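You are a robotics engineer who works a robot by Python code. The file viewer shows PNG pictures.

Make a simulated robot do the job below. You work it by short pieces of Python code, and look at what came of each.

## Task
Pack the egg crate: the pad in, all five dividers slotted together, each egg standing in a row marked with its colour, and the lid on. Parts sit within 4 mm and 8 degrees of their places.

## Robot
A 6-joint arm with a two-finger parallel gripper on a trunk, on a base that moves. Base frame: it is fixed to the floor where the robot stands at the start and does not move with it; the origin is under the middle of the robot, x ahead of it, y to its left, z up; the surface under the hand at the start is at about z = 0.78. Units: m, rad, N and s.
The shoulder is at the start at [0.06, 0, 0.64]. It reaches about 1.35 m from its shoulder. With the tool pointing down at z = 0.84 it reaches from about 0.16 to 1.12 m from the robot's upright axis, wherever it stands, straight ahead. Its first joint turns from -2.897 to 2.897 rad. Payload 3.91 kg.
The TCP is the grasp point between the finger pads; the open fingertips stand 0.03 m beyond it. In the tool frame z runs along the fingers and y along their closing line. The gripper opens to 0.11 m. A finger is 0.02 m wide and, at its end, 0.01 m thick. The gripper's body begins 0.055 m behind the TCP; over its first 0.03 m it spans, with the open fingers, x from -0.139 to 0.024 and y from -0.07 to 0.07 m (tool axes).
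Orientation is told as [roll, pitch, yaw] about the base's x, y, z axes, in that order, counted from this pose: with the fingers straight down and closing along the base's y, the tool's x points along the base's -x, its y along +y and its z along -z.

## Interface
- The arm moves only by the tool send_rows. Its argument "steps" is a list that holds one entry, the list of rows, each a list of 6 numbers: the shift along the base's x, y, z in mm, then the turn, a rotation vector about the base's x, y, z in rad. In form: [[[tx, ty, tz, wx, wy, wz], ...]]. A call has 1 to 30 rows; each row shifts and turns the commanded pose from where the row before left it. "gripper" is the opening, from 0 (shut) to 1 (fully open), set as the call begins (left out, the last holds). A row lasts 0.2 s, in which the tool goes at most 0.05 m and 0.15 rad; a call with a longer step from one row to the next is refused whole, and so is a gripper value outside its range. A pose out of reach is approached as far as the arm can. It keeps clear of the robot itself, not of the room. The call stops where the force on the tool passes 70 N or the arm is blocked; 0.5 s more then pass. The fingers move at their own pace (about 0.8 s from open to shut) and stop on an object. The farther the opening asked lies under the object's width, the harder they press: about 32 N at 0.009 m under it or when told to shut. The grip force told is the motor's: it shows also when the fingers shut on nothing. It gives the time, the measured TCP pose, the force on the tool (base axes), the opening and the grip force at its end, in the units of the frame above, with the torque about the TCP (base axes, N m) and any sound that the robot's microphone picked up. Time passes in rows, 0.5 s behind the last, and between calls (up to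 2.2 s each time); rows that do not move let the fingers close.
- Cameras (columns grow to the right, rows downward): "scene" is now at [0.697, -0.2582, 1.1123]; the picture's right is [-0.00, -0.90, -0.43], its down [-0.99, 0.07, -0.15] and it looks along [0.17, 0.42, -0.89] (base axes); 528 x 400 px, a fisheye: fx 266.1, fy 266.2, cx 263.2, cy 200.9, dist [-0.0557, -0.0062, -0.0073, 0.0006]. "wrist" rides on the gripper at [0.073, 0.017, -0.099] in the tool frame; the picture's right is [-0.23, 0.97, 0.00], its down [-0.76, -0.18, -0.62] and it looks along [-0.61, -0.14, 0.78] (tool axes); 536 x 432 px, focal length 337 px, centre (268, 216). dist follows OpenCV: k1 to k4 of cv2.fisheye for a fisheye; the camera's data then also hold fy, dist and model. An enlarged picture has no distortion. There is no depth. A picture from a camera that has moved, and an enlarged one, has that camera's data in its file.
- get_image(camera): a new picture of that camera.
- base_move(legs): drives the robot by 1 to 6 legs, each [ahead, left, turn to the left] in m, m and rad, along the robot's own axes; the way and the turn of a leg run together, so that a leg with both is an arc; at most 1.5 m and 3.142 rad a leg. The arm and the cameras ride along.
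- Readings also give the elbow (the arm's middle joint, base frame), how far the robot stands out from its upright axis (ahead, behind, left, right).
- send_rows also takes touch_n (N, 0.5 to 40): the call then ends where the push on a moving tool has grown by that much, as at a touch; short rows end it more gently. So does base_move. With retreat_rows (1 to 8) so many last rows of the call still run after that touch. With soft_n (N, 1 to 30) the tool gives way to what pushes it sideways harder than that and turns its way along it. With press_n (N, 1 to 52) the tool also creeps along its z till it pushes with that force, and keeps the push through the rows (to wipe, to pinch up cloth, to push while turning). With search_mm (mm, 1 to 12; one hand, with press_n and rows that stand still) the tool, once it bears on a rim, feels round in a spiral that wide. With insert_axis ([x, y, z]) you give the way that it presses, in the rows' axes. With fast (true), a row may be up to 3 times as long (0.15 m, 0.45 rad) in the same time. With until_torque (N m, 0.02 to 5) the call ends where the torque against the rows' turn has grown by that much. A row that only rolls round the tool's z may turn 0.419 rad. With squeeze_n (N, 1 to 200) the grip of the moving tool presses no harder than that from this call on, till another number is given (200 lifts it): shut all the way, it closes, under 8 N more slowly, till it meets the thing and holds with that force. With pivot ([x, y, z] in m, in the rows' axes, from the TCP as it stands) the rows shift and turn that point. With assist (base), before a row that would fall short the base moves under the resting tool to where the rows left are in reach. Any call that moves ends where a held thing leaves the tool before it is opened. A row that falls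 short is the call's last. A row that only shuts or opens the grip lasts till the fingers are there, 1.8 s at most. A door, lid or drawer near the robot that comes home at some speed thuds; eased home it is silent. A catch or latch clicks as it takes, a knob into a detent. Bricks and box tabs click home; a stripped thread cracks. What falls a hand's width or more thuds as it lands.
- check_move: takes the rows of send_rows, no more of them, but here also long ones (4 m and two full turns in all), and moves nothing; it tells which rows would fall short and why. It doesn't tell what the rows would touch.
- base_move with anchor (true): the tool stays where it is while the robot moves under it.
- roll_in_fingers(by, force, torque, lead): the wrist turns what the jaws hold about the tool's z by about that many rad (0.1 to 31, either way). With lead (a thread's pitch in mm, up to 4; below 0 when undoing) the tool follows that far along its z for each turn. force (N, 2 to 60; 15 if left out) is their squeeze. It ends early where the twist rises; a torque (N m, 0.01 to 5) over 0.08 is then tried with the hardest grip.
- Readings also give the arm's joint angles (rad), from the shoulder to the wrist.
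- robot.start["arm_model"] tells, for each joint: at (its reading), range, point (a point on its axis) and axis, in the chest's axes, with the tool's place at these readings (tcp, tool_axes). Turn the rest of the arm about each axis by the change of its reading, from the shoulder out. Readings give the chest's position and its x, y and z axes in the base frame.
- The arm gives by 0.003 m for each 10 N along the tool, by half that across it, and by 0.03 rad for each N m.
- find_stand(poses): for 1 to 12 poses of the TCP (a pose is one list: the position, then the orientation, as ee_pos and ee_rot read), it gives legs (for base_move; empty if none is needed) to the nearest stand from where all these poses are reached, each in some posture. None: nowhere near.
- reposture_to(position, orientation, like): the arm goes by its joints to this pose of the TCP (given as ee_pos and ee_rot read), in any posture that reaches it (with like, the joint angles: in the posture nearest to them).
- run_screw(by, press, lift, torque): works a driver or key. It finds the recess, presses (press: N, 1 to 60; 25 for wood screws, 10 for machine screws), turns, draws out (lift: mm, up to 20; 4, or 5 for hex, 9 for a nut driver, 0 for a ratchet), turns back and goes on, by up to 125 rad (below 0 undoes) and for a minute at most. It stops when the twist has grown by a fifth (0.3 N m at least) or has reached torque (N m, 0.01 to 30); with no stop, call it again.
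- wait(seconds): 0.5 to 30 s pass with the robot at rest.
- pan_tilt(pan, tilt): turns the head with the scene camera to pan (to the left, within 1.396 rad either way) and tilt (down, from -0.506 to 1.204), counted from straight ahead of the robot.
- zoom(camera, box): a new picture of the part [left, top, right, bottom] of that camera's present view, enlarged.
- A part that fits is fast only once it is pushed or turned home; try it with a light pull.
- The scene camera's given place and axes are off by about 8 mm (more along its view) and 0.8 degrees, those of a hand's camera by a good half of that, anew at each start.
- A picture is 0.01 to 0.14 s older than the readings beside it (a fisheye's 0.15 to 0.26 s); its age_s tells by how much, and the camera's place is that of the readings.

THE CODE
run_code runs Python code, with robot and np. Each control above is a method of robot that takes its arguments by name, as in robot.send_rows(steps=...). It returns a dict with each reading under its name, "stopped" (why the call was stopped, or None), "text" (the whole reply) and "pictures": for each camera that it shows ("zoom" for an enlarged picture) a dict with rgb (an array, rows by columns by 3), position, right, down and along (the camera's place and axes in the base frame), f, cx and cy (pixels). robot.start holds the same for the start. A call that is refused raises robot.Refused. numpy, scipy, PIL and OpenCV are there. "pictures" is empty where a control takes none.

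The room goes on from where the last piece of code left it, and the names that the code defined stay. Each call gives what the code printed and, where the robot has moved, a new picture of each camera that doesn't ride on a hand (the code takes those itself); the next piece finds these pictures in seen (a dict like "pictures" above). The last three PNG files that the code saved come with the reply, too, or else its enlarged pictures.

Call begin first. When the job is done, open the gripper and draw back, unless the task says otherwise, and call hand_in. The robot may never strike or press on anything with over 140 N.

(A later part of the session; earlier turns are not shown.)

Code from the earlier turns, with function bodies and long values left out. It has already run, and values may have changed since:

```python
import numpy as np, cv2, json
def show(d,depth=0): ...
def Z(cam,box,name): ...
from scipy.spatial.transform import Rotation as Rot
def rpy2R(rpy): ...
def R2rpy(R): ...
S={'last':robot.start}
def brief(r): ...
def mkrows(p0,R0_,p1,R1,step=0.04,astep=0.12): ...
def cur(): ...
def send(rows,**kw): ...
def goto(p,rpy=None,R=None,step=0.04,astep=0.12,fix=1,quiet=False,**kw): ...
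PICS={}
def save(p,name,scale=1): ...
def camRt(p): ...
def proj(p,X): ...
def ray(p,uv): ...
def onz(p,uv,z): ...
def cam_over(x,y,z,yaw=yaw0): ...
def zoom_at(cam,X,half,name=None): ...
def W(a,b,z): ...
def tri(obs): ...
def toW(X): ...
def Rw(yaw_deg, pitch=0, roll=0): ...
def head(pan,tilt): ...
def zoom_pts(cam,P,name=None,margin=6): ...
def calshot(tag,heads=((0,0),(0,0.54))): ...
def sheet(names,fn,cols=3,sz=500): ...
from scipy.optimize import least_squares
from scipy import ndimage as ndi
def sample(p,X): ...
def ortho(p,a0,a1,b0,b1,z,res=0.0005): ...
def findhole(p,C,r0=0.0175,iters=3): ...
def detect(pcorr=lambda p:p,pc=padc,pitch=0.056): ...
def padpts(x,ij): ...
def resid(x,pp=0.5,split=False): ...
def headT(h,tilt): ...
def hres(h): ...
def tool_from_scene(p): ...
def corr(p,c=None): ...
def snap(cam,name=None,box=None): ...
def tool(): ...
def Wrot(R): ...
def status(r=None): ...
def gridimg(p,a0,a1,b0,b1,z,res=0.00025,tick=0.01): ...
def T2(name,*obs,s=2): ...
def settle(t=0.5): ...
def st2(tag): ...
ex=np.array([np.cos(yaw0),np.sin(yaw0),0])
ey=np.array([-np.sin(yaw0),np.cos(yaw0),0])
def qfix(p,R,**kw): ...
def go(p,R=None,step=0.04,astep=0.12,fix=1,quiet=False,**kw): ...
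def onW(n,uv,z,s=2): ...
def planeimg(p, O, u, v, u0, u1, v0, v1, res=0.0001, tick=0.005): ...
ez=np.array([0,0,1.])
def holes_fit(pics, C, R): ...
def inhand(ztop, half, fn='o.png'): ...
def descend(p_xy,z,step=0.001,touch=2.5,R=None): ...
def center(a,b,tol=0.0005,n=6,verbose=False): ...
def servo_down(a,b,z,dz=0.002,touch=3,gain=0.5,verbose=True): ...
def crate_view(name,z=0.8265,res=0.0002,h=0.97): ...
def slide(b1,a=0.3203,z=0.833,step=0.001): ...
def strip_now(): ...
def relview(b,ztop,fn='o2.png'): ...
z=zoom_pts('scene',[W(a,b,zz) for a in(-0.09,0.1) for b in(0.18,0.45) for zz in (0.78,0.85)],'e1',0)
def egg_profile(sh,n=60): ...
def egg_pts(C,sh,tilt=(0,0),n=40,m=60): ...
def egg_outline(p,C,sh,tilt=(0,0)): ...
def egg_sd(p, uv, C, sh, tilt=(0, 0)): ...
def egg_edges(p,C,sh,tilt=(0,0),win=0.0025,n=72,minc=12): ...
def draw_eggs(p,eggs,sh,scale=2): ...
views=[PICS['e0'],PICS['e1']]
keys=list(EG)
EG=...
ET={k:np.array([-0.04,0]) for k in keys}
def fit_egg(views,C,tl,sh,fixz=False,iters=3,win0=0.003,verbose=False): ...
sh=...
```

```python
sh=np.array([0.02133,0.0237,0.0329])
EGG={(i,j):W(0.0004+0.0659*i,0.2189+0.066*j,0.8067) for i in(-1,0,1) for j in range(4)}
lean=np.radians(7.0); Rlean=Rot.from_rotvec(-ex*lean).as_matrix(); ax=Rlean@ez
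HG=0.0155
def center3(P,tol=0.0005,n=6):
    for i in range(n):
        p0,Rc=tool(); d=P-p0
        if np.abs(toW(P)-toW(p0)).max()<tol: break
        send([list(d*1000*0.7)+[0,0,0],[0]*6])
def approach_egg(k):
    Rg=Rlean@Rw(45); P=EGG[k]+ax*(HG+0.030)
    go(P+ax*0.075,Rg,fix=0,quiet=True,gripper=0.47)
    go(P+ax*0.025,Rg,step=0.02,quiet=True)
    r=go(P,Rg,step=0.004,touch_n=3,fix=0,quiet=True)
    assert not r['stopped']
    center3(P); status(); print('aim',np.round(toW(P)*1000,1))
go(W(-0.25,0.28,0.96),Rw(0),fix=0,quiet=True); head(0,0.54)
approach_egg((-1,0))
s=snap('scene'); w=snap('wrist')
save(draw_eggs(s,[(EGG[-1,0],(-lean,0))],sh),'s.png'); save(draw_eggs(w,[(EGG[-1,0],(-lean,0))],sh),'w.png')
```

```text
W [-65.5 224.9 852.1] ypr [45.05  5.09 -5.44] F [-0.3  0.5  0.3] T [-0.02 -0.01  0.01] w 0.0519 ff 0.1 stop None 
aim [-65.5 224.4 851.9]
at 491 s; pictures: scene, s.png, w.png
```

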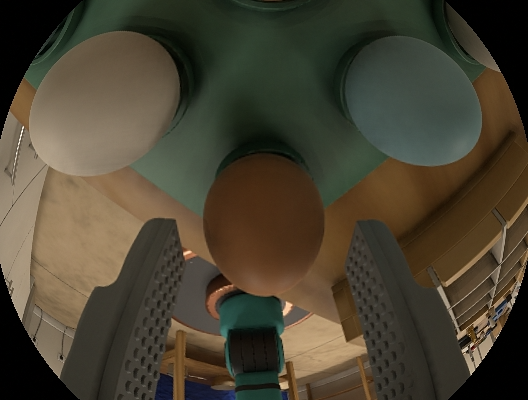

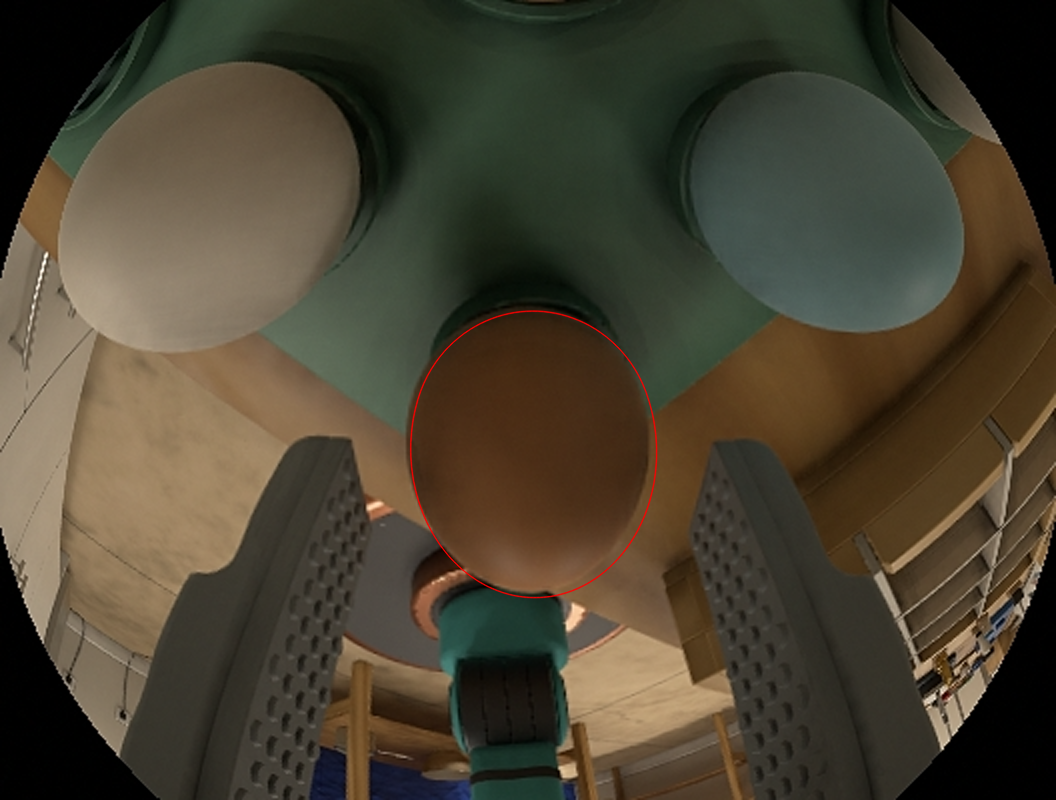

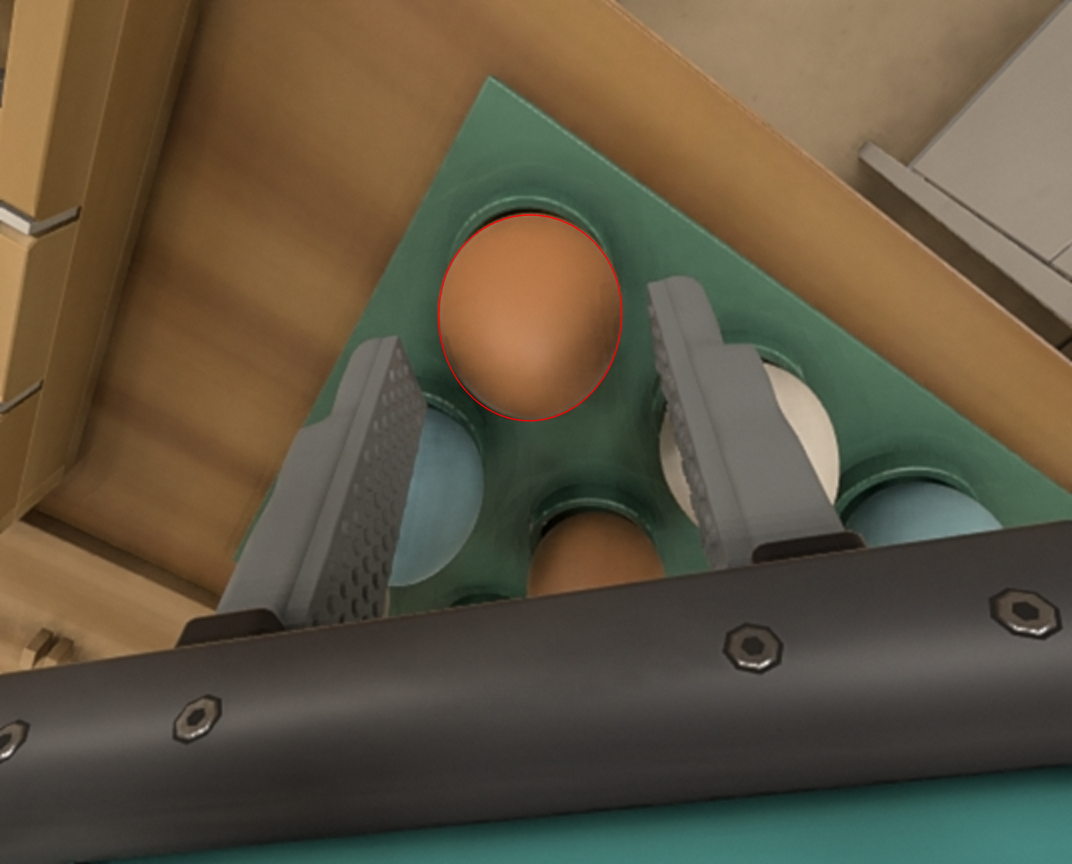

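```python
def egg_in_tool(C0=None,both=True,show=None):
    tp,Rt=tool()
    C=tp+Rt[:,2]*(HG+0.030) if C0 is None else tp+Rt@C0
    axis=-Rt[:,2]; rv=np.cross(ez,axis); tl=np.array([rv@ex,rv@ey])
    box=[C+np.array([a,b,c])*0.024 for a in(-1,1) for b in(-1,1) for c in (-1,1.3)]
    vs=[zoom_pts('wrist',box,margin=0)]+([zoom_pts('scene',box,margin=0)] if both else [])
    C,tl,e,E=fit_egg(vs,C,tl,sh,iters=3,win0=0.003)
    loc=Rt.T@(C-tp); a2=Rot.from_rotvec(ex*tl[0]+ey*tl[1]).apply(ez); la=Rt.T@a2
    print('egg in tool',np.round(loc*1000,2),'axis dev deg',np.round(np.degrees(la[:2]),1),'world',np.round(toW(C)*1000,1),'lean(a,b)',np.round(np.degrees([a2@ex,a2@ey]),1),'fit',round(e,2))
    if show: sheet([draw_eggs(v,[(C,tl)],sh,1) for v in vs],show,2,530)
    return loc,la
egg_in_tool()
r=send([[0]*6]*10,gripper=0,squeeze_n=6); status()
r=send([[0]*6]*5); status()
egg_in_tool()
r=send([[0,0,1,0,0,0]]*4); status()
egg_in_tool()
settle(5); status()
egg_in_tool(show='o.png')
```

```text
egg in tool [-0.09  0.43 46.58] axis dev deg [-0.3 -0.1] world [-65.6 219.2 805.8] lean(a,b) [0.  7.5] fit 0.11
W [-64.8 224.9 853.3] ypr [45.05  5.23 -5.45] F [ 1.  -0.5  3.4] T [-0.06 -0.05 -0.01] w 0.0323 ff 5.7 stop None 
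W [-64.8 224.9 853.3] ypr [45.05  5.23 -5.43] F [0.2 0.1 2.8] T [-0.03 -0.02 -0.01] w 0.0323 ff 6.3 stop None 
egg in tool [ 0.5   0.3  47.53] axis dev deg [-0.6 -0.8] world [-65.3 218.5 806.2] lean(a,b) [0.8 7.4] fit 0.09
W [-64.9 224.8 858.2] ypr [45.03  5.27 -5.45] F [-0.8  0.9  3.8] T [-0.01  0.02  0.  ] w 0.0275 ff 6.7 stop None 
egg in tool [ 0.52  0.76 52.04] axis dev deg [14.6  2.6] world [-65.7 218.1 806.6] lean(a,b) [-12.2  -1.2] fit 0.14
W [-64.7 224.7 858.1] ypr [45.03  5.28 -5.48] F [0.7 0.6 4.2] T [-0.02  0.01 -0.01] w 0.0275 ff 6.5 stop None 
egg in tool [ 0.62  0.77 52.08] axis dev deg [11.7 -0.5] world [-65.5 217.9 806.5] lean(a,b) [-8.1 -1.2] fit 0.11
at 502 s; pictures: scene, o.png
```

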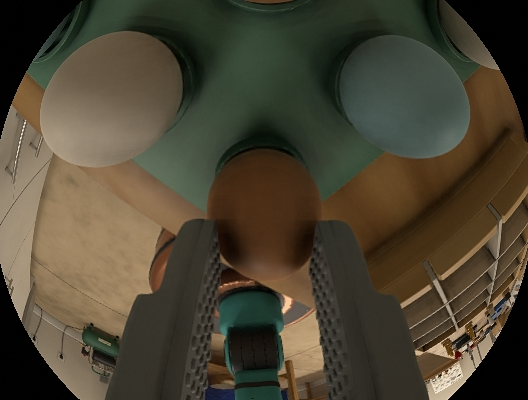

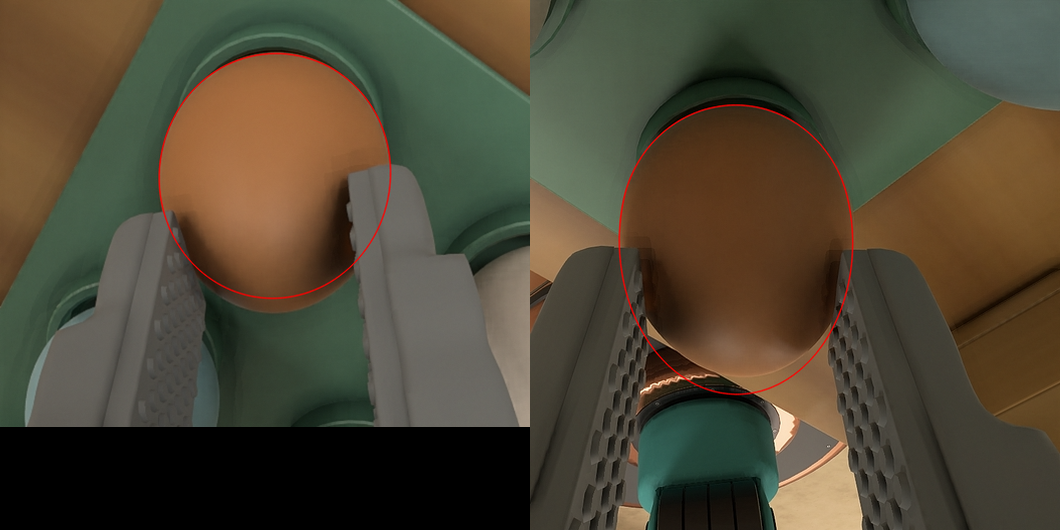

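```python
def egg_in_tool(h,both=True,show=None,fixtilt=None):
    tp,Rt=tool()
    C=tp+Rt[:,2]*(h+0.030)
    axis=-Rt[:,2]; rv=np.cross(ez,axis); tl=np.array([rv@ex,rv@ey])
    box=[C+np.array([a,b,c])*0.024 for a in(-1,1) for b in(-1,1) for c in (-1,1.3)]
    vs=[zoom_pts('wrist',box,margin=0)]+([zoom_pts('scene',box,margin=0)] if both else [])
    C,tl,e,E=fit_egg(vs,C,tl,sh,iters=3,win0=0.003)
    loc=Rt.T@(C-tp); a2=Rot.from_rotvec(ex*tl[0]+ey*tl[1]).apply(ez); la=Rt.T@a2
    print('egg in tool',np.round(loc*1000,2),'axis dev deg',np.round(np.degrees(la[:2]),1),'world',np.round(toW(C)*1000,1),'lean(a,b)',np.round(np.degrees([a2@ex,a2@ey]),1),'fit',round(e,2))
    if show: sheet([draw_eggs(v,[(C,tl)],sh,1) for v in vs],show,2,530)
    return loc,la
send([[0]*6]*6,gripper=0.47); status()
k=(-1,0); h=0.010
P=EGG[k]+ax*(h+0.030-0.0005)
go(P,Rlean@Rw(45),step=0.003,touch_n=3,fix=0,quiet=True); center3(P); status()
egg_in_tool(h)
r=send([[0]*6]*10,gripper=0,squeeze_n=6); status()
egg_in_tool(h)
r=send([[0,0,1,0,0,0]]*4); status()
egg_in_tool(h)
settle(5); status()
egg_in_tool(h,show='o.png')
```

```text
W [-64.6 225.1 857.8] ypr [45.02  5.36 -5.45] F [ 0.2  0.4 -0.4] T [-0.03  0.01  0.01] w 0.0512 ff 0.0 stop None 
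W [-65.5 223.4 845.7] ypr [44.56  4.54 -4.99] F [ 0.1  0.5 -0.6] T [-0.01 -0.01  0.03] w 0.0512 ff 0.2 stop None 
egg in tool [ 0.05  0.2  39.69] axis dev deg [-3.9  0.5] world [-65.5 218.9 806.3] lean(a,b) [2.2 9.8] fit 0.07
W [-64.9 223.5 846.3] ypr [44.56  4.79 -5.  ] F [0.  0.2 1.9] T [-0.04 -0.04 -0.03] w 0.0378 ff 5.6 stop None 
egg in tool [ 0.24  0.22 40.55] axis dev deg [-4.4 -0.1] world [-65.2 218.6 806.1] lean(a,b) [3.1 9.9] fit 0.1
W [-65.  223.7 850.3] ypr [44.55  4.78 -4.94] F [ 0.6  0.1 -0.4] T [ 0.02 -0.   -0.01] w 0.0378 ff 5.8 stop None 
egg in tool [ 0.24  0.25 40.58] axis dev deg [-4.4 -0.1] world [-65.3 218.9 810. ] lean(a,b) [3.1 9.8] fit 0.12
W [-64.9 223.8 850.3] ypr [44.56  4.77 -4.95] F [ 0.7  0.5 -0.5] T [0.01 0.01 0.01] w 0.0378 ff 5.3 stop None 
egg in tool [ 0.23  0.27 40.58] axis dev deg [-4.4  0. ] world [-65.2 218.9 810. ] lean(a,b) [3.  9.9] fit 0.09
at 516 s; pictures: scene, o.png
```

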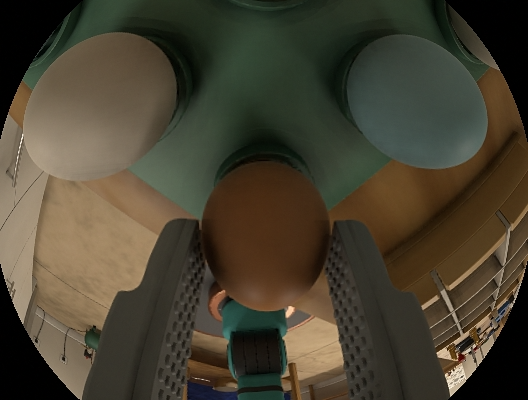

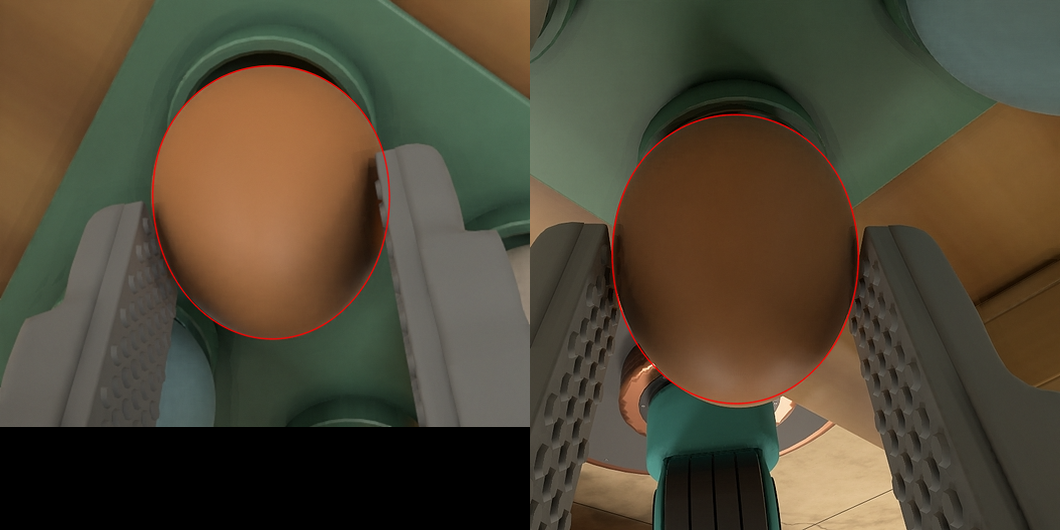

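```python
def finger_mask(p,uv,pad=0.0012):
    tp,Rt=p['tool']; w=p.get('w',S['r']['grip_width']); keep=np.ones(len(uv),bool)
    for sg in (-1,1):
        y0=w/2+0.0008-pad; y1=w/2+0.016+pad
        P=np.array([tp+Rt@np.array([x_,sg*y_,z_]) for x_ in np.linspace(-0.01-pad,0.01+pad,3) for y_ in (y0,y1) for z_ in np.linspace(-0.015,0.030+pad,5)])
        H=cv2.convexHull(proj(p,P).astype(np.float32))
        keep&=np.array([cv2.pointPolygonTest(H,(float(u),float(v)),False)<0 for u,v in uv],bool)
    return uv[keep]
def fit_egg(views,C,tl,sh,iters=3,win0=0.003,mask=False,zprior=None):
    for it in range(iters):
        E=[egg_edges(v,C,sh,tl,win=win0 if it==0 else 0.0012,n=120,minc=8) for v in views]
        if mask: E=[finger_mask(v,e) for v,e in zip(views,E)]
        def res(x):
            return np.concatenate([egg_sd(v,e,C+x[:3],sh,x[3:5]*30)*1000 for v,e in zip(views,E) if len(e)]+[[x[2]*100]])
        f=least_squares(res,np.r_[0,0,0,np.array(tl)/30],x_scale=0.001,loss='cauchy',f_scale=0.25)
        C=C+f.x[:3]; tl=f.x[3:5]*30
    return C,tl,np.median(np.abs(f.fun)),E
def egg_in_tool(h,both=True,show=None):
    tp,Rt=tool()
    C=tp+Rt[:,2]*(h+0.030)
    axis=-Rt[:,2]; rv=np.cross(ez,axis); tl=np.array([rv@ex,rv@ey])
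    box=[C+np.array([a,b,c])*0.022 for a in(-1,1) for b in(-1,1) for c in (-1,1.3)]
    vs=[zoom_pts('wrist',box,margin=0)]+([zoom_pts('scene',box,margin=0)] if both else [])
    C,tl,e,E=fit_egg(vs,C,tl,sh,iters=3,win0=0.003,mask=True)
    loc=Rt.T@(C-tp); a2=Rot.from_rotvec(ex*tl[0]+ey*tl[1]).apply(ez); la=Rt.T@a2
    print('egg in tool',np.round(loc*1000,2),'axis dev deg',np.round(np.degrees(la[:2]),1),'world',np.round(toW(C)*1000,1),'lean(a,b)',np.round(np.degrees([a2@ex,a2@ey]),1),'fit',round(e,2))
    if show:
        ims=[]
        for v,e_ in zip(vs,E):
            im=draw_eggs(v,[(C,tl)],sh,1)
            for u in e_: cv2.circle(im,(int(round(u[0])),int(round(u[1]))),1,(0,255,0),-1)
            ims.append(im)
        sheet(ims,show,2,700)
    return loc,la
send([[0,0,-1,0,0,0]]*2); status()
egg_in_tool(h,show='o.png')
for n_ in (4,3,2,1.5):
    send([[0]*6]*10,gripper=0,squeeze_n=n_); status()
    loc,la=egg_in_tool(h)
    if loc[2]>0.0415: break
```

```text
W [-65.7 223.3 849.6] ypr [44.56  4.76 -4.95] F [ 0.3 -0.1  0.3] T [0.01 0.03 0.01] w 0.0378 ff 6.0 stop None 
egg in tool [ 0.25  0.27 40.51] axis dev deg [-4.2 -0. ] world [-66.  218.5 809.4] lean(a,b) [2.9 9.7] fit 0.07
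W [-66.3 222.9 848.7] ypr [44.56  4.77 -4.95] F [-0.3  0.1 -0.2] T [ 0.03 -0.03 -0.01] w 0.0378 ff 5.6 stop None 
egg in tool [ 0.23  0.27 40.5 ] axis dev deg [-4.  0.] world [-66.6 218.1 808.5] lean(a,b) [2.8 9.7] fit 0.06
W [-66.3 222.9 848.7] ypr [44.56  4.77 -4.95] F [ 0.1  0.1 -0.5] T [-0.01 -0.02  0.03] w 0.0378 ff 4.9 stop None 
egg in tool [ 0.23  0.28 40.5 ] axis dev deg [-4.  0.] world [-66.6 218.1 808.5] lean(a,b) [2.7 9.6] fit 0.06
W [-66.1 222.9 848.5] ypr [44.56  4.84 -4.97] F [-0.2 -0.7 -0.6] T [-0.01  0.01 -0.03] w 0.0379 ff 3.5 stop None 
egg in tool [ 0.23  0.27 40.55] axis dev deg [-4.  0.] world [-66.4 218.1 808.2] lean(a,b) [2.7 9.7] fit 0.07
W [-66.1 222.9 848.5] ypr [44.56  4.84 -4.97] F [-0.5  0.1 -0.5] T [0. 0. 0.] w 0.0379 ff 4.0 stop None 
egg in tool [ 0.22  0.27 40.56] axis dev deg [-3.9 -0. ] world [-66.4 218.1 808.2] lean(a,b) [2.7 9.6] fit 0.07
at 525 s; pictures: scene, o.png
```

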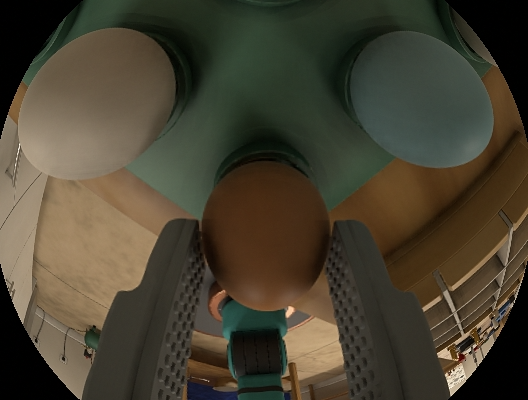

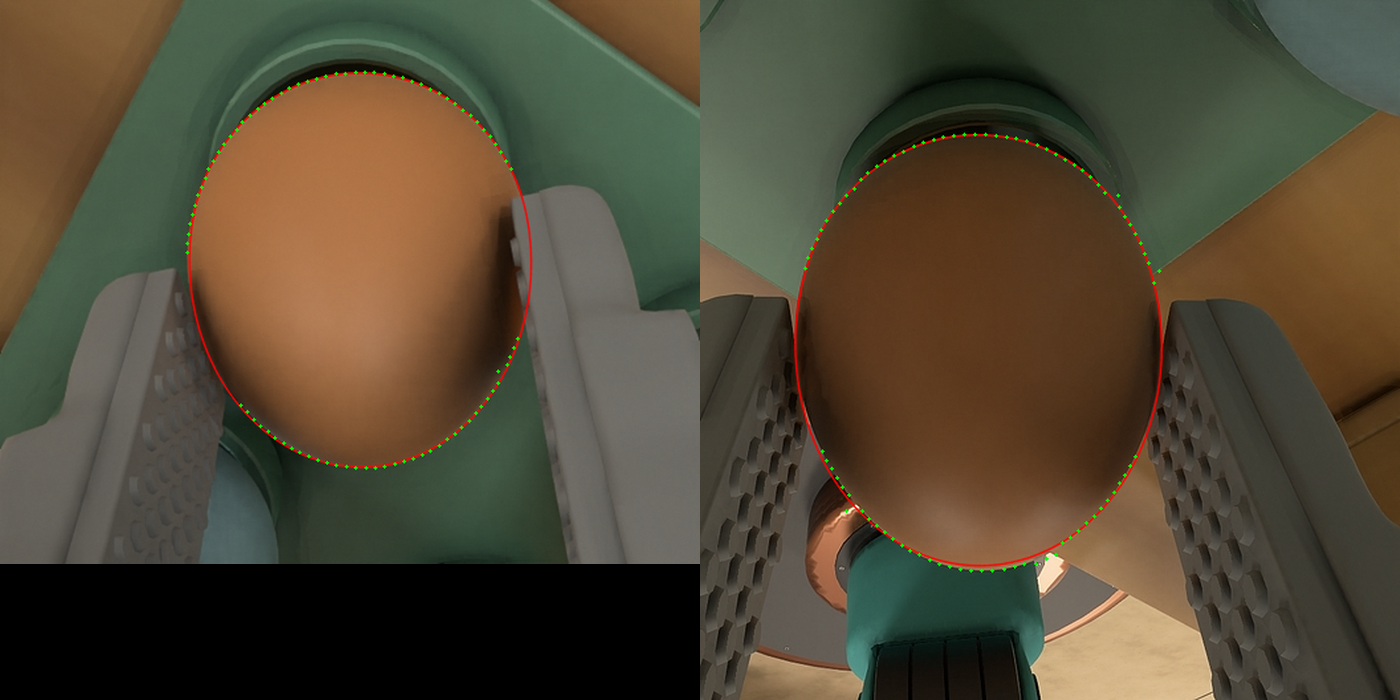

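```python
send([[0]*6]*5,gripper=0,squeeze_n=7); status()
# profile: r = R*sqrt(1-t^2)*(1-k t), z = H*t + z0, origin at 23.7 mm above the blunt end
def egg_profile(sh,n=60):
    R,H,k=sh[:3]; t=np.sin(np.linspace(-np.pi/2,np.pi/2,n)); k2=sh[3] if len(sh)>3 else 0
    return R*np.sqrt(np.maximum(1-t*t,0))*(1-k*t*10+k2*10*t*t), H*t+H-0.0237
def egg_sd(p,uv,C,sh,tilt=(0,0)):
    t,d=ray(p,uv); Rt=Rot.from_rotvec(ex*tilt[0]+ey*tilt[1]).as_matrix()
    o=(t-C)@Rt; dd=d@Rt; s0=-(dd@o); ss=s0[:,None]+np.linspace(-0.02,0.02,61)
    Q=o+dd[:,None,:]*ss[...,None]; rr=np.hypot(Q[...,0],Q[...,1]); zz=Q[...,2]
    pr,pz=egg_profile(sh,400); ang=np.arctan2(pz,pr); rad=np.hypot(pr,pz)
    a=np.arctan2(zz,rr); D=np.hypot(rr,zz)-np.interp(a,ang,rad)
    j=np.clip(D.argmin(1),1,D.shape[1]-2); i=np.arange(len(j)); y0,y1,y2=D[i,j-1],D[i,j],D[i,j+1]
    return y1-(y0-y2)**2/(8*np.maximum(y0-2*y1+y2,1e-9))
sh=np.array([0.0211,0.0284,0.013,0.0])
close=[(0,0),(-1,1),(0,1)]
VW={}
for k in close:
    box=[EGG[k]+np.array([a,b,c])*0.022 for a in(-1,1) for b in(-1,1) for c in (-1,1.3)]
    VW[k]=[PICS['e0'],PICS['e1'],zoom_pts('scene',box,margin=0)] if k!=(0,1) else [PICS['e0'],PICS['e1']]
for k in keys:
    if k not in VW: VW[k]=[PICS['e0'],PICS['e1']]
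EG={k:EGG[k].copy() for k in keys}; ET={k:np.array([-lean,0]) for k in keys}
for rnd in range(3):
    EE={(k,i):egg_edges(v,EG[k],sh,ET[k],win=0.0015,n=100) for k in keys for i,v in enumerate(VW[k])}
    def res(x):
        return np.concatenate([egg_sd(v,EE[k,i],W(x[4]+x[7]*k[0],x[5]+x[7]*k[1],x[6]),x[:4],x[8:10]*30)*1000*(2 if i==2 else 1) for k in keys for i,v in enumerate(VW[k])])
    f=least_squares(res,np.r_[sh,toW(EG[0,0]),0.066,ET[0,0]/30],x_scale=0.001,loss='cauchy',f_scale=0.3); x=f.x
    sh=x[:4]; EG={k:W(x[4]+x[7]*k[0],x[5]+x[7]*k[1],x[6]) for k in keys}; ET={k:x[8:10]*30 for k in keys}
    print(x[:8]*1000,np.degrees(x[8:]*30),np.median(np.abs(f.fun)))
pr,pz=egg_profile(sh,400); print('rmax',pr.max(),'at',pz[pr.argmax()],'r at 8mm',np.interp(-0.0157,pz,pr),[ (hh,round(np.interp(hh/1000,pz,pr)*2000,1)) for hh in (8,10.6,13,17.5,22)])
egg_in_tool(h,show='o.png')
sheet([draw_eggs(VW[k][2],[(EG[k],ET[k])],sh,1) for k in close[:2]],'o2.png',2,600)
```

```text
W [-65.6 222.6 848.9] ypr [44.55  4.92 -5.  ] F [ 0.3 -0.2  0.2] T [-0.04  0.   -0.03] w 0.0377 ff 5.2 stop None 
[ 21.1452  28.3777  16.1836   0.1342   0.419  219.0609 807.2843  65.9869] [-7.5153  0.6465] 0.10253543050345623
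[ 21.1398  28.4312  16.1627  -0.104    0.4165 219.0543 807.2348  65.9844] [-7.6007  0.6541] 0.14270970173536252
[ 21.1378  28.4204  16.1563   0.031    0.4172 219.0553 807.2467  65.9846] [-7.5962  0.6416] 0.14342032843801128
rmax 0.021405406110601603 at 0.00037395003923065134 r at 8mm 0.016410364377893366 [(8, np.float64(41.2)), (10.6, np.float64(40.0)), (13, np.float64(38.5)), (17.5, np.float64(35.0)), (22, np.float64(30.3))]
egg in tool [ 0.17  0.29 39.7 ] axis dev deg [-4.3 -0.3] world [-65.9 217.8 809.4] lean(a,b) [3.3 9.8] fit 0.08
at 526 s; pictures: scene, o.png, o2.png
```

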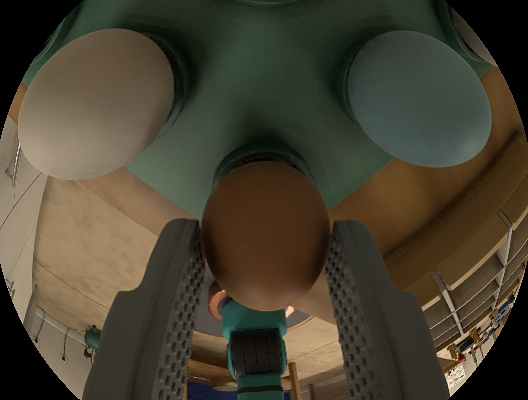

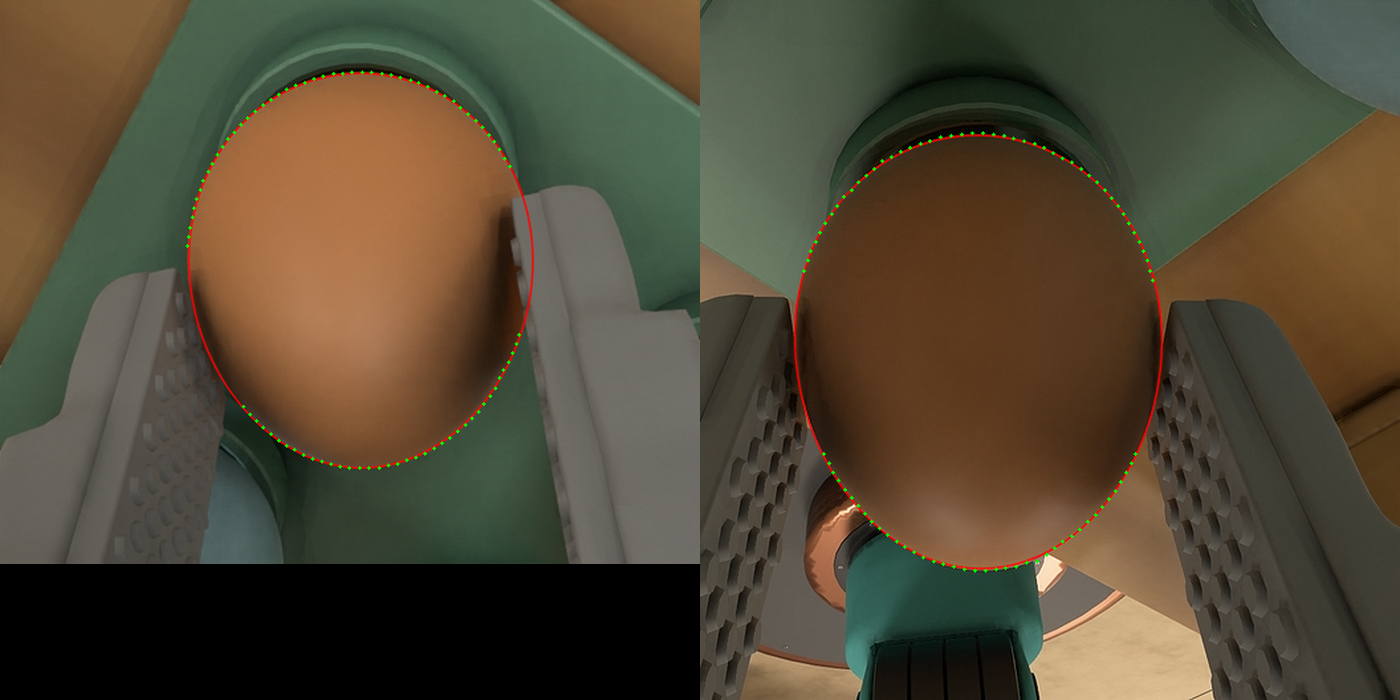

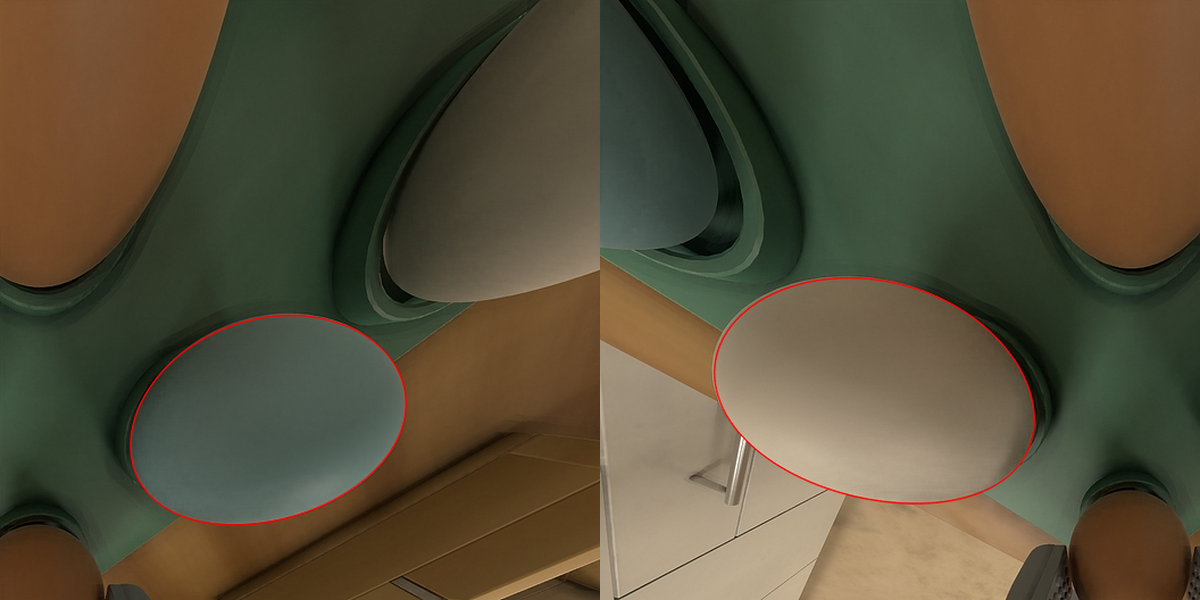

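```python
EGG={k:EG[k].copy() for k in keys}; lean=np.radians(7.5); Rlean=Rot.from_rotvec(-ex*lean+ey*np.radians(0.4)).as_matrix(); ax=Rlean@ez
def cell(i,j):
    a,b=0.0561*i,0.0561*j; t=np.radians(-0.31)
    return np.array([0.0007+a*np.cos(t)-b*np.sin(t),-0.0007+a*np.sin(t)+b*np.cos(t)])
def upright_R(la,yaw=45,want=ez):
    R=Rw(yaw); a=R@la; v=np.cross(a,want); s=np.linalg.norm(v)
    return Rot.from_rotvec(v/max(s,1e-9)*np.arcsin(s)).as_matrix()@R
def carry(loc,la,c,zc=0.93):
    tp,Rt=tool()
    send([[0,0,2,0,0,0]]*5+[[0,0,4,0,0,0]]*2+[[0,0,(zc-tp[2]-0.018)*1000/8,0,0,0]]*8); 
    print('lifted',S['r']['grip_width'],S['r']['finger_force'],S['r']['stopped'])
    assert S['r']['grip_width']>0.036 and not S['r']['stopped']
    R=upright_R(la); P=W(c[0],c[1],0)-R@loc; P[2]=zc
    tp,Rt=tool(); d=P-tp; rv=Rot.from_matrix(R@Rt.T).as_rotvec()
    n=int(np.ceil(np.linalg.norm(d)/0.02))+4; wgt=np.minimum(1,np.minimum(np.arange(1,n+1),np.arange(n,0,-1))/3.0); wgt/=wgt.sum()
    r=send([list(d*1000*w_)+list(rv*w_) for w_ in wgt]); assert not r['stopped'], r['text']
    P[2]=0.897; go(P,R,step=0.008)
    return R
settle(); status()
loc,la=egg_in_tool(0.010)
c=cell(0,1.5)
R=carry(loc,la,c)
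loc,la=egg_in_tool(0.010,show='o.png')
```

```text
W [-65.6 222.6 848.9] ypr [44.55  4.92 -5.  ] F [ 0.2 -0.5 -1. ] T [0.01 0.02 0.02] w 0.0377 ff 6.0 stop None 
egg in tool [ 0.17  0.29 39.7 ] axis dev deg [-4.3 -0.3] world [-65.9 217.8 809.4] lean(a,b) [3.2 9.8] fit 0.06
lifted 0.0377 6.1 None
W [ -0.3  81.8 896.6] ypr [45.   -4.29 -0.34] F [-0.3 -0.  -0.6] T [0.   0.02 0.  ] w 0.0377 ff 5.9 stop None 
egg in tool [ 0.08  0.3  39.88] axis dev deg [-3.9 -0.4] world [  1.7  83.9 856.8] lean(a,b) [-0.2 -0.3] fit 0.09
at 535 s; pictures: scene, o.png
```

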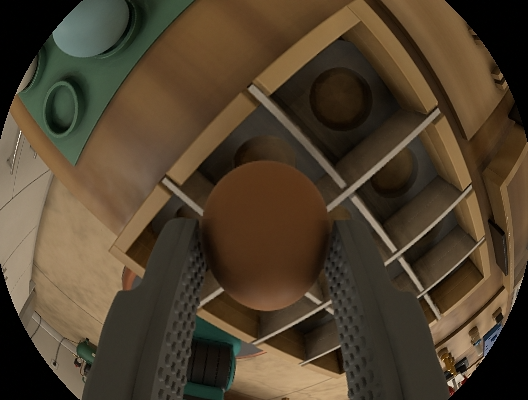

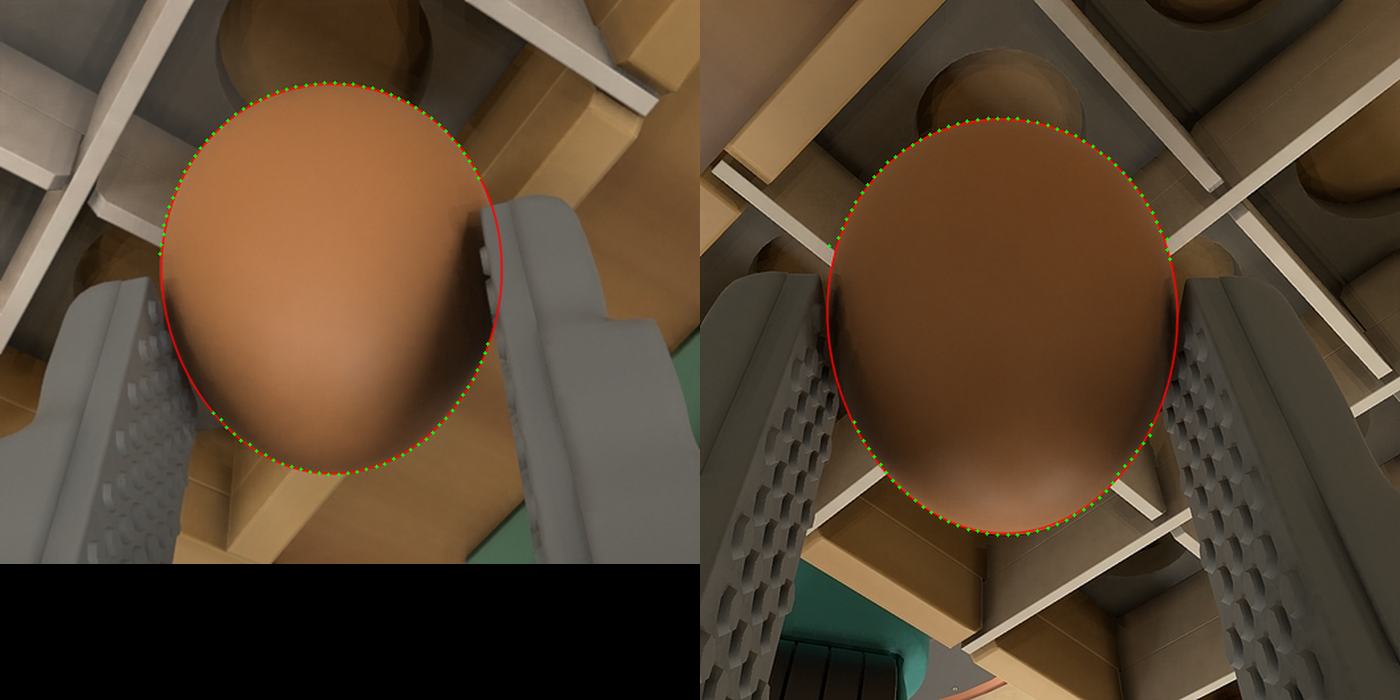

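```python
tp,Rt=tool(); P=W(c[0],c[1],0)-Rt@loc; t=toW(P); print(t*1000)
P[2]=0.862; go(P,Rt,step=0.004,touch_n=2,fix=0)
center(t[0],t[1],tol=0.0004)
r=servo_down(t[0],t[1],0.8512,dz=0.001,touch=1.5)
egg_in_tool(0.010,show='o.png')
```

```text
[-0.8578 81.3494 39.7733]
W [ -0.5  81.7 863.1] ypr [45.02 -4.31 -0.35] F [ 0.4 -0.6 -0.7] T [ 0.   -0.01 -0.01] w 0.0377 ff 5.7 stop None 
W [ -0.5  81.7 863.1] ypr [45.02 -4.31 -0.35] F [ 0.4 -0.6 -0.7] T [ 0.   -0.01 -0.01] w 0.0377 ff 5.7 stop None 
W [ -0.5  81.3 862.3] ypr [45.02 -4.3  -0.35] F [-0.5  0.8 -0.5] T [ 0.03  0.   -0.01] w 0.0377 ff 5.1 stop None 
W [ -0.4  81.1 860.6] ypr [45.02 -4.3  -0.35] F [ 0.4 -0.6 -1.3] T [ 0.02 -0.    0.  ] w 0.0377 ff 5.3 stop None 
W [ -1.1  81.6 859.3] ypr [45.01 -4.31 -0.36] F [ 0.9  0.  -1. ] T [ 0.    0.   -0.02] w 0.0377 ff 5.6 stop None 
W [ -1.1  81.6 859.1] ypr [45.02 -4.3  -0.35] F [-0.1  0.3 -0.7] T [-0.02  0.    0.02] w 0.0377 ff 5.9 stop None 
W [ -1.2  81.3 857.4] ypr [45.02 -4.3  -0.35] F [ 0.2 -0.1 -0.9] T [0.01 0.03 0.01] w 0.0377 ff 5.7 stop None 
W [ -1.2  81.2 857.3] ypr [45.02 -4.3  -0.35] F [ 0.4 -0.3 -1.1] T [-0.01 -0.01 -0.02] w 0.0377 ff 6.0 stop None 
W [ -1.2  80.9 856. ] ypr [45.02 -4.29 -0.28] F [0.1 0.2 1.1] T [ 0.02  0.04 -0.03] w 0.0377 ff 5.5 stop stopped in row 2: the force on the tool changed by as much as was asked; the commanded pose now lies on the row's line, as far along as the tool got 
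egg in tool [ 0.09  0.33 39.74] axis dev deg [-4.1 -0.1] world [  0.7  83.1 816.4] lean(a,b) [-0.3 -0. ] fit 0.11
at 543 s; pictures: scene, o.png
```

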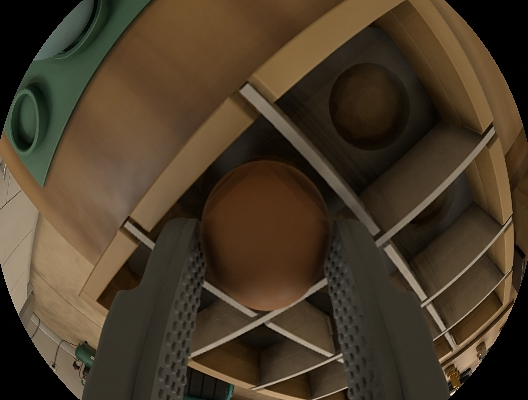

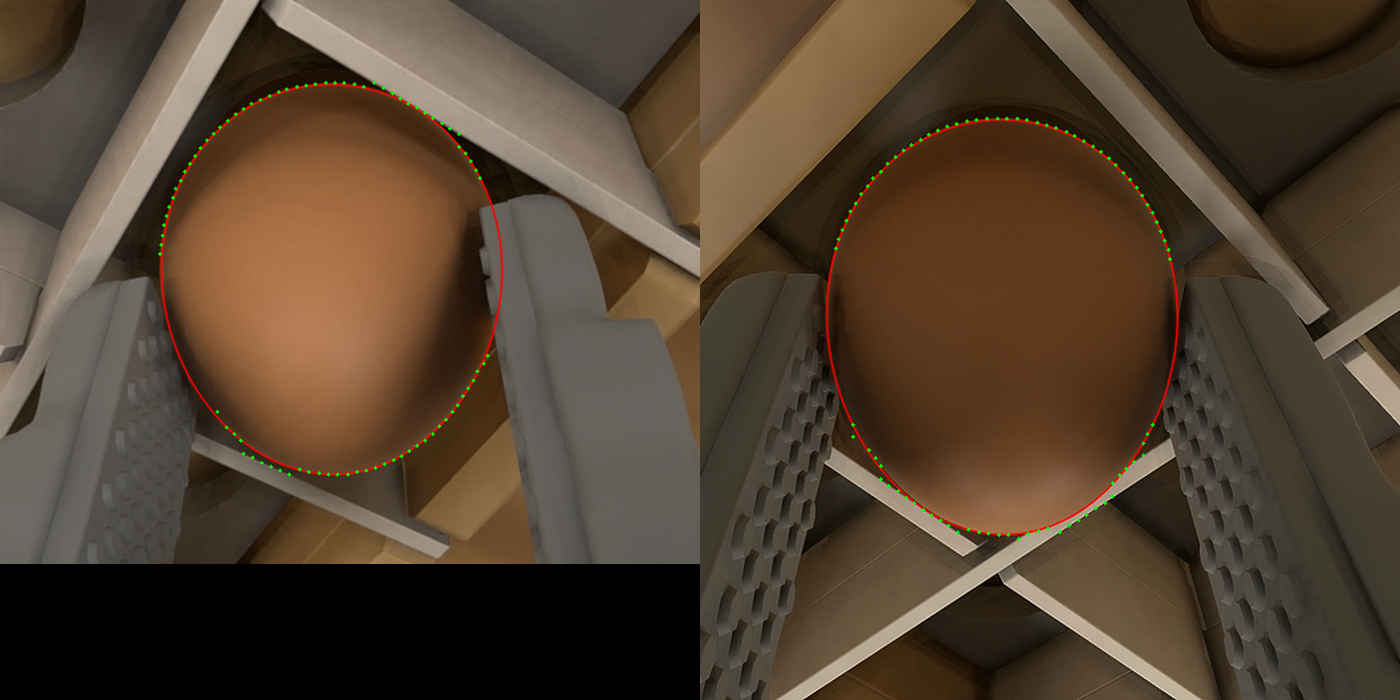

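```python
send([[0,0,1,0,0,0]]); status(); center(t[0],t[1],tol=0.0004)
egg_in_tool(0.010)
r=send([[0]*6]*6,gripper=0.39); print(r['text'].split('\n')[-1]); status()
egg_in_tool(0.015)
send([[0]*6]*4,gripper=0.45); status()
egg_in_tool(0.015)
send([[0,0,3,0,0,0]]*8); status()
settle(2)
egg_in_tool(0.039,show='o.png')
```

```text
W [ -1.3  80.8 856.5] ypr [45.01 -4.29 -0.34] F [ 0.1  0.7 -0.8] T [-0.02 -0.01 -0.02] w 0.0377 ff 5.2 stop None 
W [ -0.5  81.3 857.2] ypr [45.02 -4.3  -0.35] F [ 0.3  0.3 -0.7] T [-0.02  0.02 -0.01] w 0.0377 ff 5.5 stop None 
egg in tool [ 0.07  0.32 39.75] axis dev deg [-4.  -0.3] world [  1.5  83.4 817.6] lean(a,b) [-0.2 -0.1] fit 0.12
head pan, tilt: [0.0, 0.539]
W [ -0.5  81.2 857. ] ypr [45.02 -4.25 -0.34] F [-0.4 -0.2  0.1] T [ 0.03 -0.02  0.  ] w 0.0423 ff 0.0 stop None 
egg in tool [ 3.02 -0.67 44.84] axis dev deg [ 3.4 -2.6] world [  0.4  80.8 812.1] lean(a,b) [-3.8 -7. ] fit 0.09
W [ -1.1  81.5 857.5] ypr [45.02 -4.19 -0.33] F [ 0.  -0.5 -0.3] T [ 0.02 -0.    0.  ] w 0.0499 ff 0.1 stop None 
egg in tool [ 2.81 -1.28 45.34] axis dev deg [ 3.5 -2.7] world [  0.4  80.8 812.1] lean(a,b) [-3.8 -7. ] fit 0.09
W [ -0.2  82.  881.2] ypr [45.02 -4.19 -0.33] F [0.4 0.2 1. ] T [ 0.   -0.01  0.01] w 0.0499 ff 0.0 stop None 
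egg in tool [ 1.53 -1.2  63.7 ] axis dev deg [-6.1  1. ] world [  3.1  83.1 817.5] lean(a,b) [0.4 2.3] fit 0.49
at 550 s; pictures: scene, o.png
```

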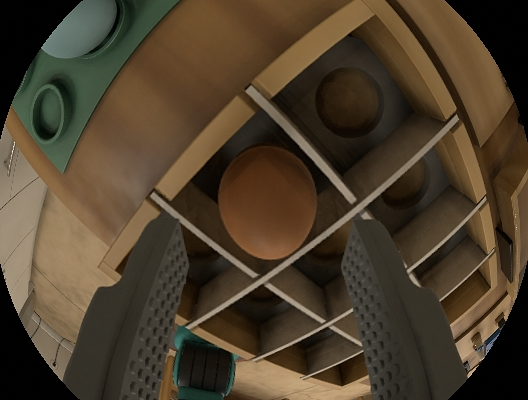

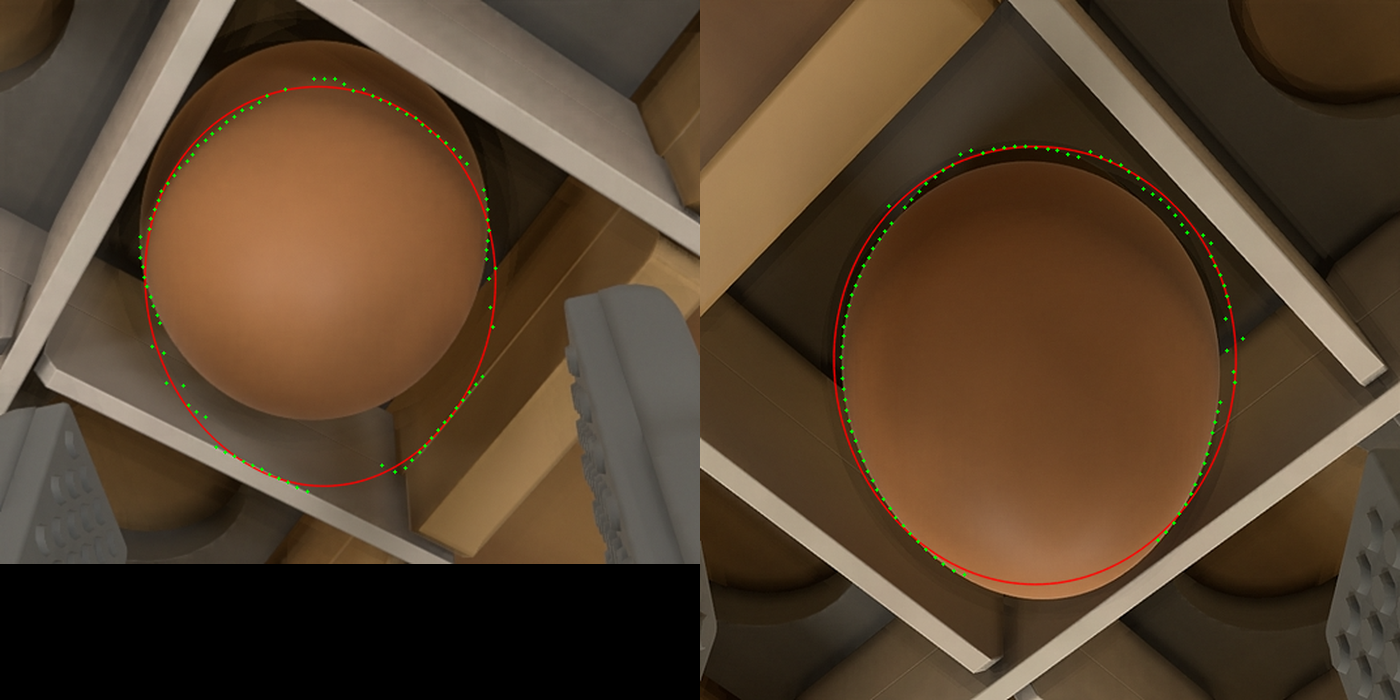

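```python
def egg_at(C,tl,show=None,mask=True,cams=('wrist','scene'),extra=(),win0=0.003,quiet=False):
    box=[C+np.array([a,b,c])*0.022 for a in(-1,1) for b in(-1,1) for c in (-1,1.3)]
    vs=[zoom_pts(cm,box,margin=0) for cm in cams]+list(extra)
    C,tl,e,E=fit_egg(vs,C,np.array(tl,float),sh,iters=3,win0=win0,mask=mask)
    tp,Rt=tool(); loc=Rt.T@(C-tp); a2=Rot.from_rotvec(ex*tl[0]+ey*tl[1]).apply(ez); la=Rt.T@a2
    if not quiet: print('egg: tool',np.round(loc*1000,1),'dev',np.round(np.degrees(la[:2]),1),'world',np.round(toW(C)*1000,1),'lean(a,b)',np.round(np.degrees([a2@ex,a2@ey]),1),'=',round(np.degrees(np.arccos(a2[2])),1),'fit',round(e,2))
    if show:
        ims=[]
        for v,e_ in zip(vs,E):
            im=draw_eggs(v,[(C,tl)],sh,1)
            for u in e_: cv2.circle(im,(int(round(u[0])),int(round(u[1]))),1,(0,255,0),-1)
            ims.append(im)
        sheet(ims,show,len(ims),530)
    return C,tl,loc,la
def tl_of(axis):
    rv=np.cross(ez,axis); return np.array([rv@ex,rv@ey])
def held(loc,la,**kw):
    tp,Rt=tool(); return egg_at(tp+Rt@loc,tl_of(Rt@la),**kw)
C1,tl1,_,_=egg_at(W(0.0004,0.0808,0.8121),np.radians([7,-3.8]))
def pick(k,show=None):
    Rg=Rw(90); P=EGG[k]+ax*0.011; P[2]=0.8462
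    tp,_=tool()
    if tp[2]<0.895: send([[0,0,(0.90-tp[2])*1000/2,0,0,0]]*2)
    Q=P.copy(); Q[2]=0.905
    go(Q,Rg,fix=0,quiet=True,gripper=0.47,step=0.03)
    Q[2]=0.875; go(Q,Rg,step=0.015,quiet=True)
    r=go(P,Rg,step=0.004,touch_n=2.5,fix=0,quiet=True); assert not r['stopped']
    center3(P); status()
    C,tl,loc,la=egg_at(EGG[k],tl_of(ax))
    assert np.linalg.norm(C-EGG[k])<0.002
    send([[0]*6]*10,gripper=0,squeeze_n=7); status()
    send([[0,0,1,0,0,0]]*4+[[0]*6]*3); status()
    C,tl,loc,la=held(loc+[0,0,0.0008],la,show=show)
    assert loc[2]<0.0412 and S['r']['grip_width']>0.037, 'poor grip'
    return loc,la
loc,la=pick((0,1),'o.png')
```

```text
egg: tool [ 5.5 -0.8 69. ] dev [ 3.5 -2.9] world [  0.3  80.8 811.9] lean(a,b) [-3.6 -7.2] = 8.1 fit 0.06
W [  0.4 286.9 846.4] ypr [90.22 -0.31 -0.03] F [ 0.6  0.8 -0.2] T [ 0.02 -0.01 -0.03] w 0.0516 ff 0.0 stop None 
egg: tool [ 2.2  0.5 39.1] dev [-6.7 -0.2] world [ -0.  285.  807.3] lean(a,b) [0.1 6.4] = 6.4 fit 0.11
W [  0.7 287.1 846.2] ypr [90.22  0.02  0.22] F [-2.5 -0.2  1. ] T [-0.02  0.09  0.01] w 0.0383 ff 4.2 stop None 
W [  0.1 287.2 849.3] ypr [90.21 -0.02  0.09] F [ 0.9  0.  -0.7] T [ 0.01 -0.01 -0.01] w 0.0383 ff 4.6 stop None 
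egg: tool [ 2.4 -0.4 39.1] dev [-7.7 -0.4] world [  0.5 284.8 810.2] lean(a,b) [0.5 7.7] = 7.8 fit 0.14
at 564 s; pictures: scene, o.png
```

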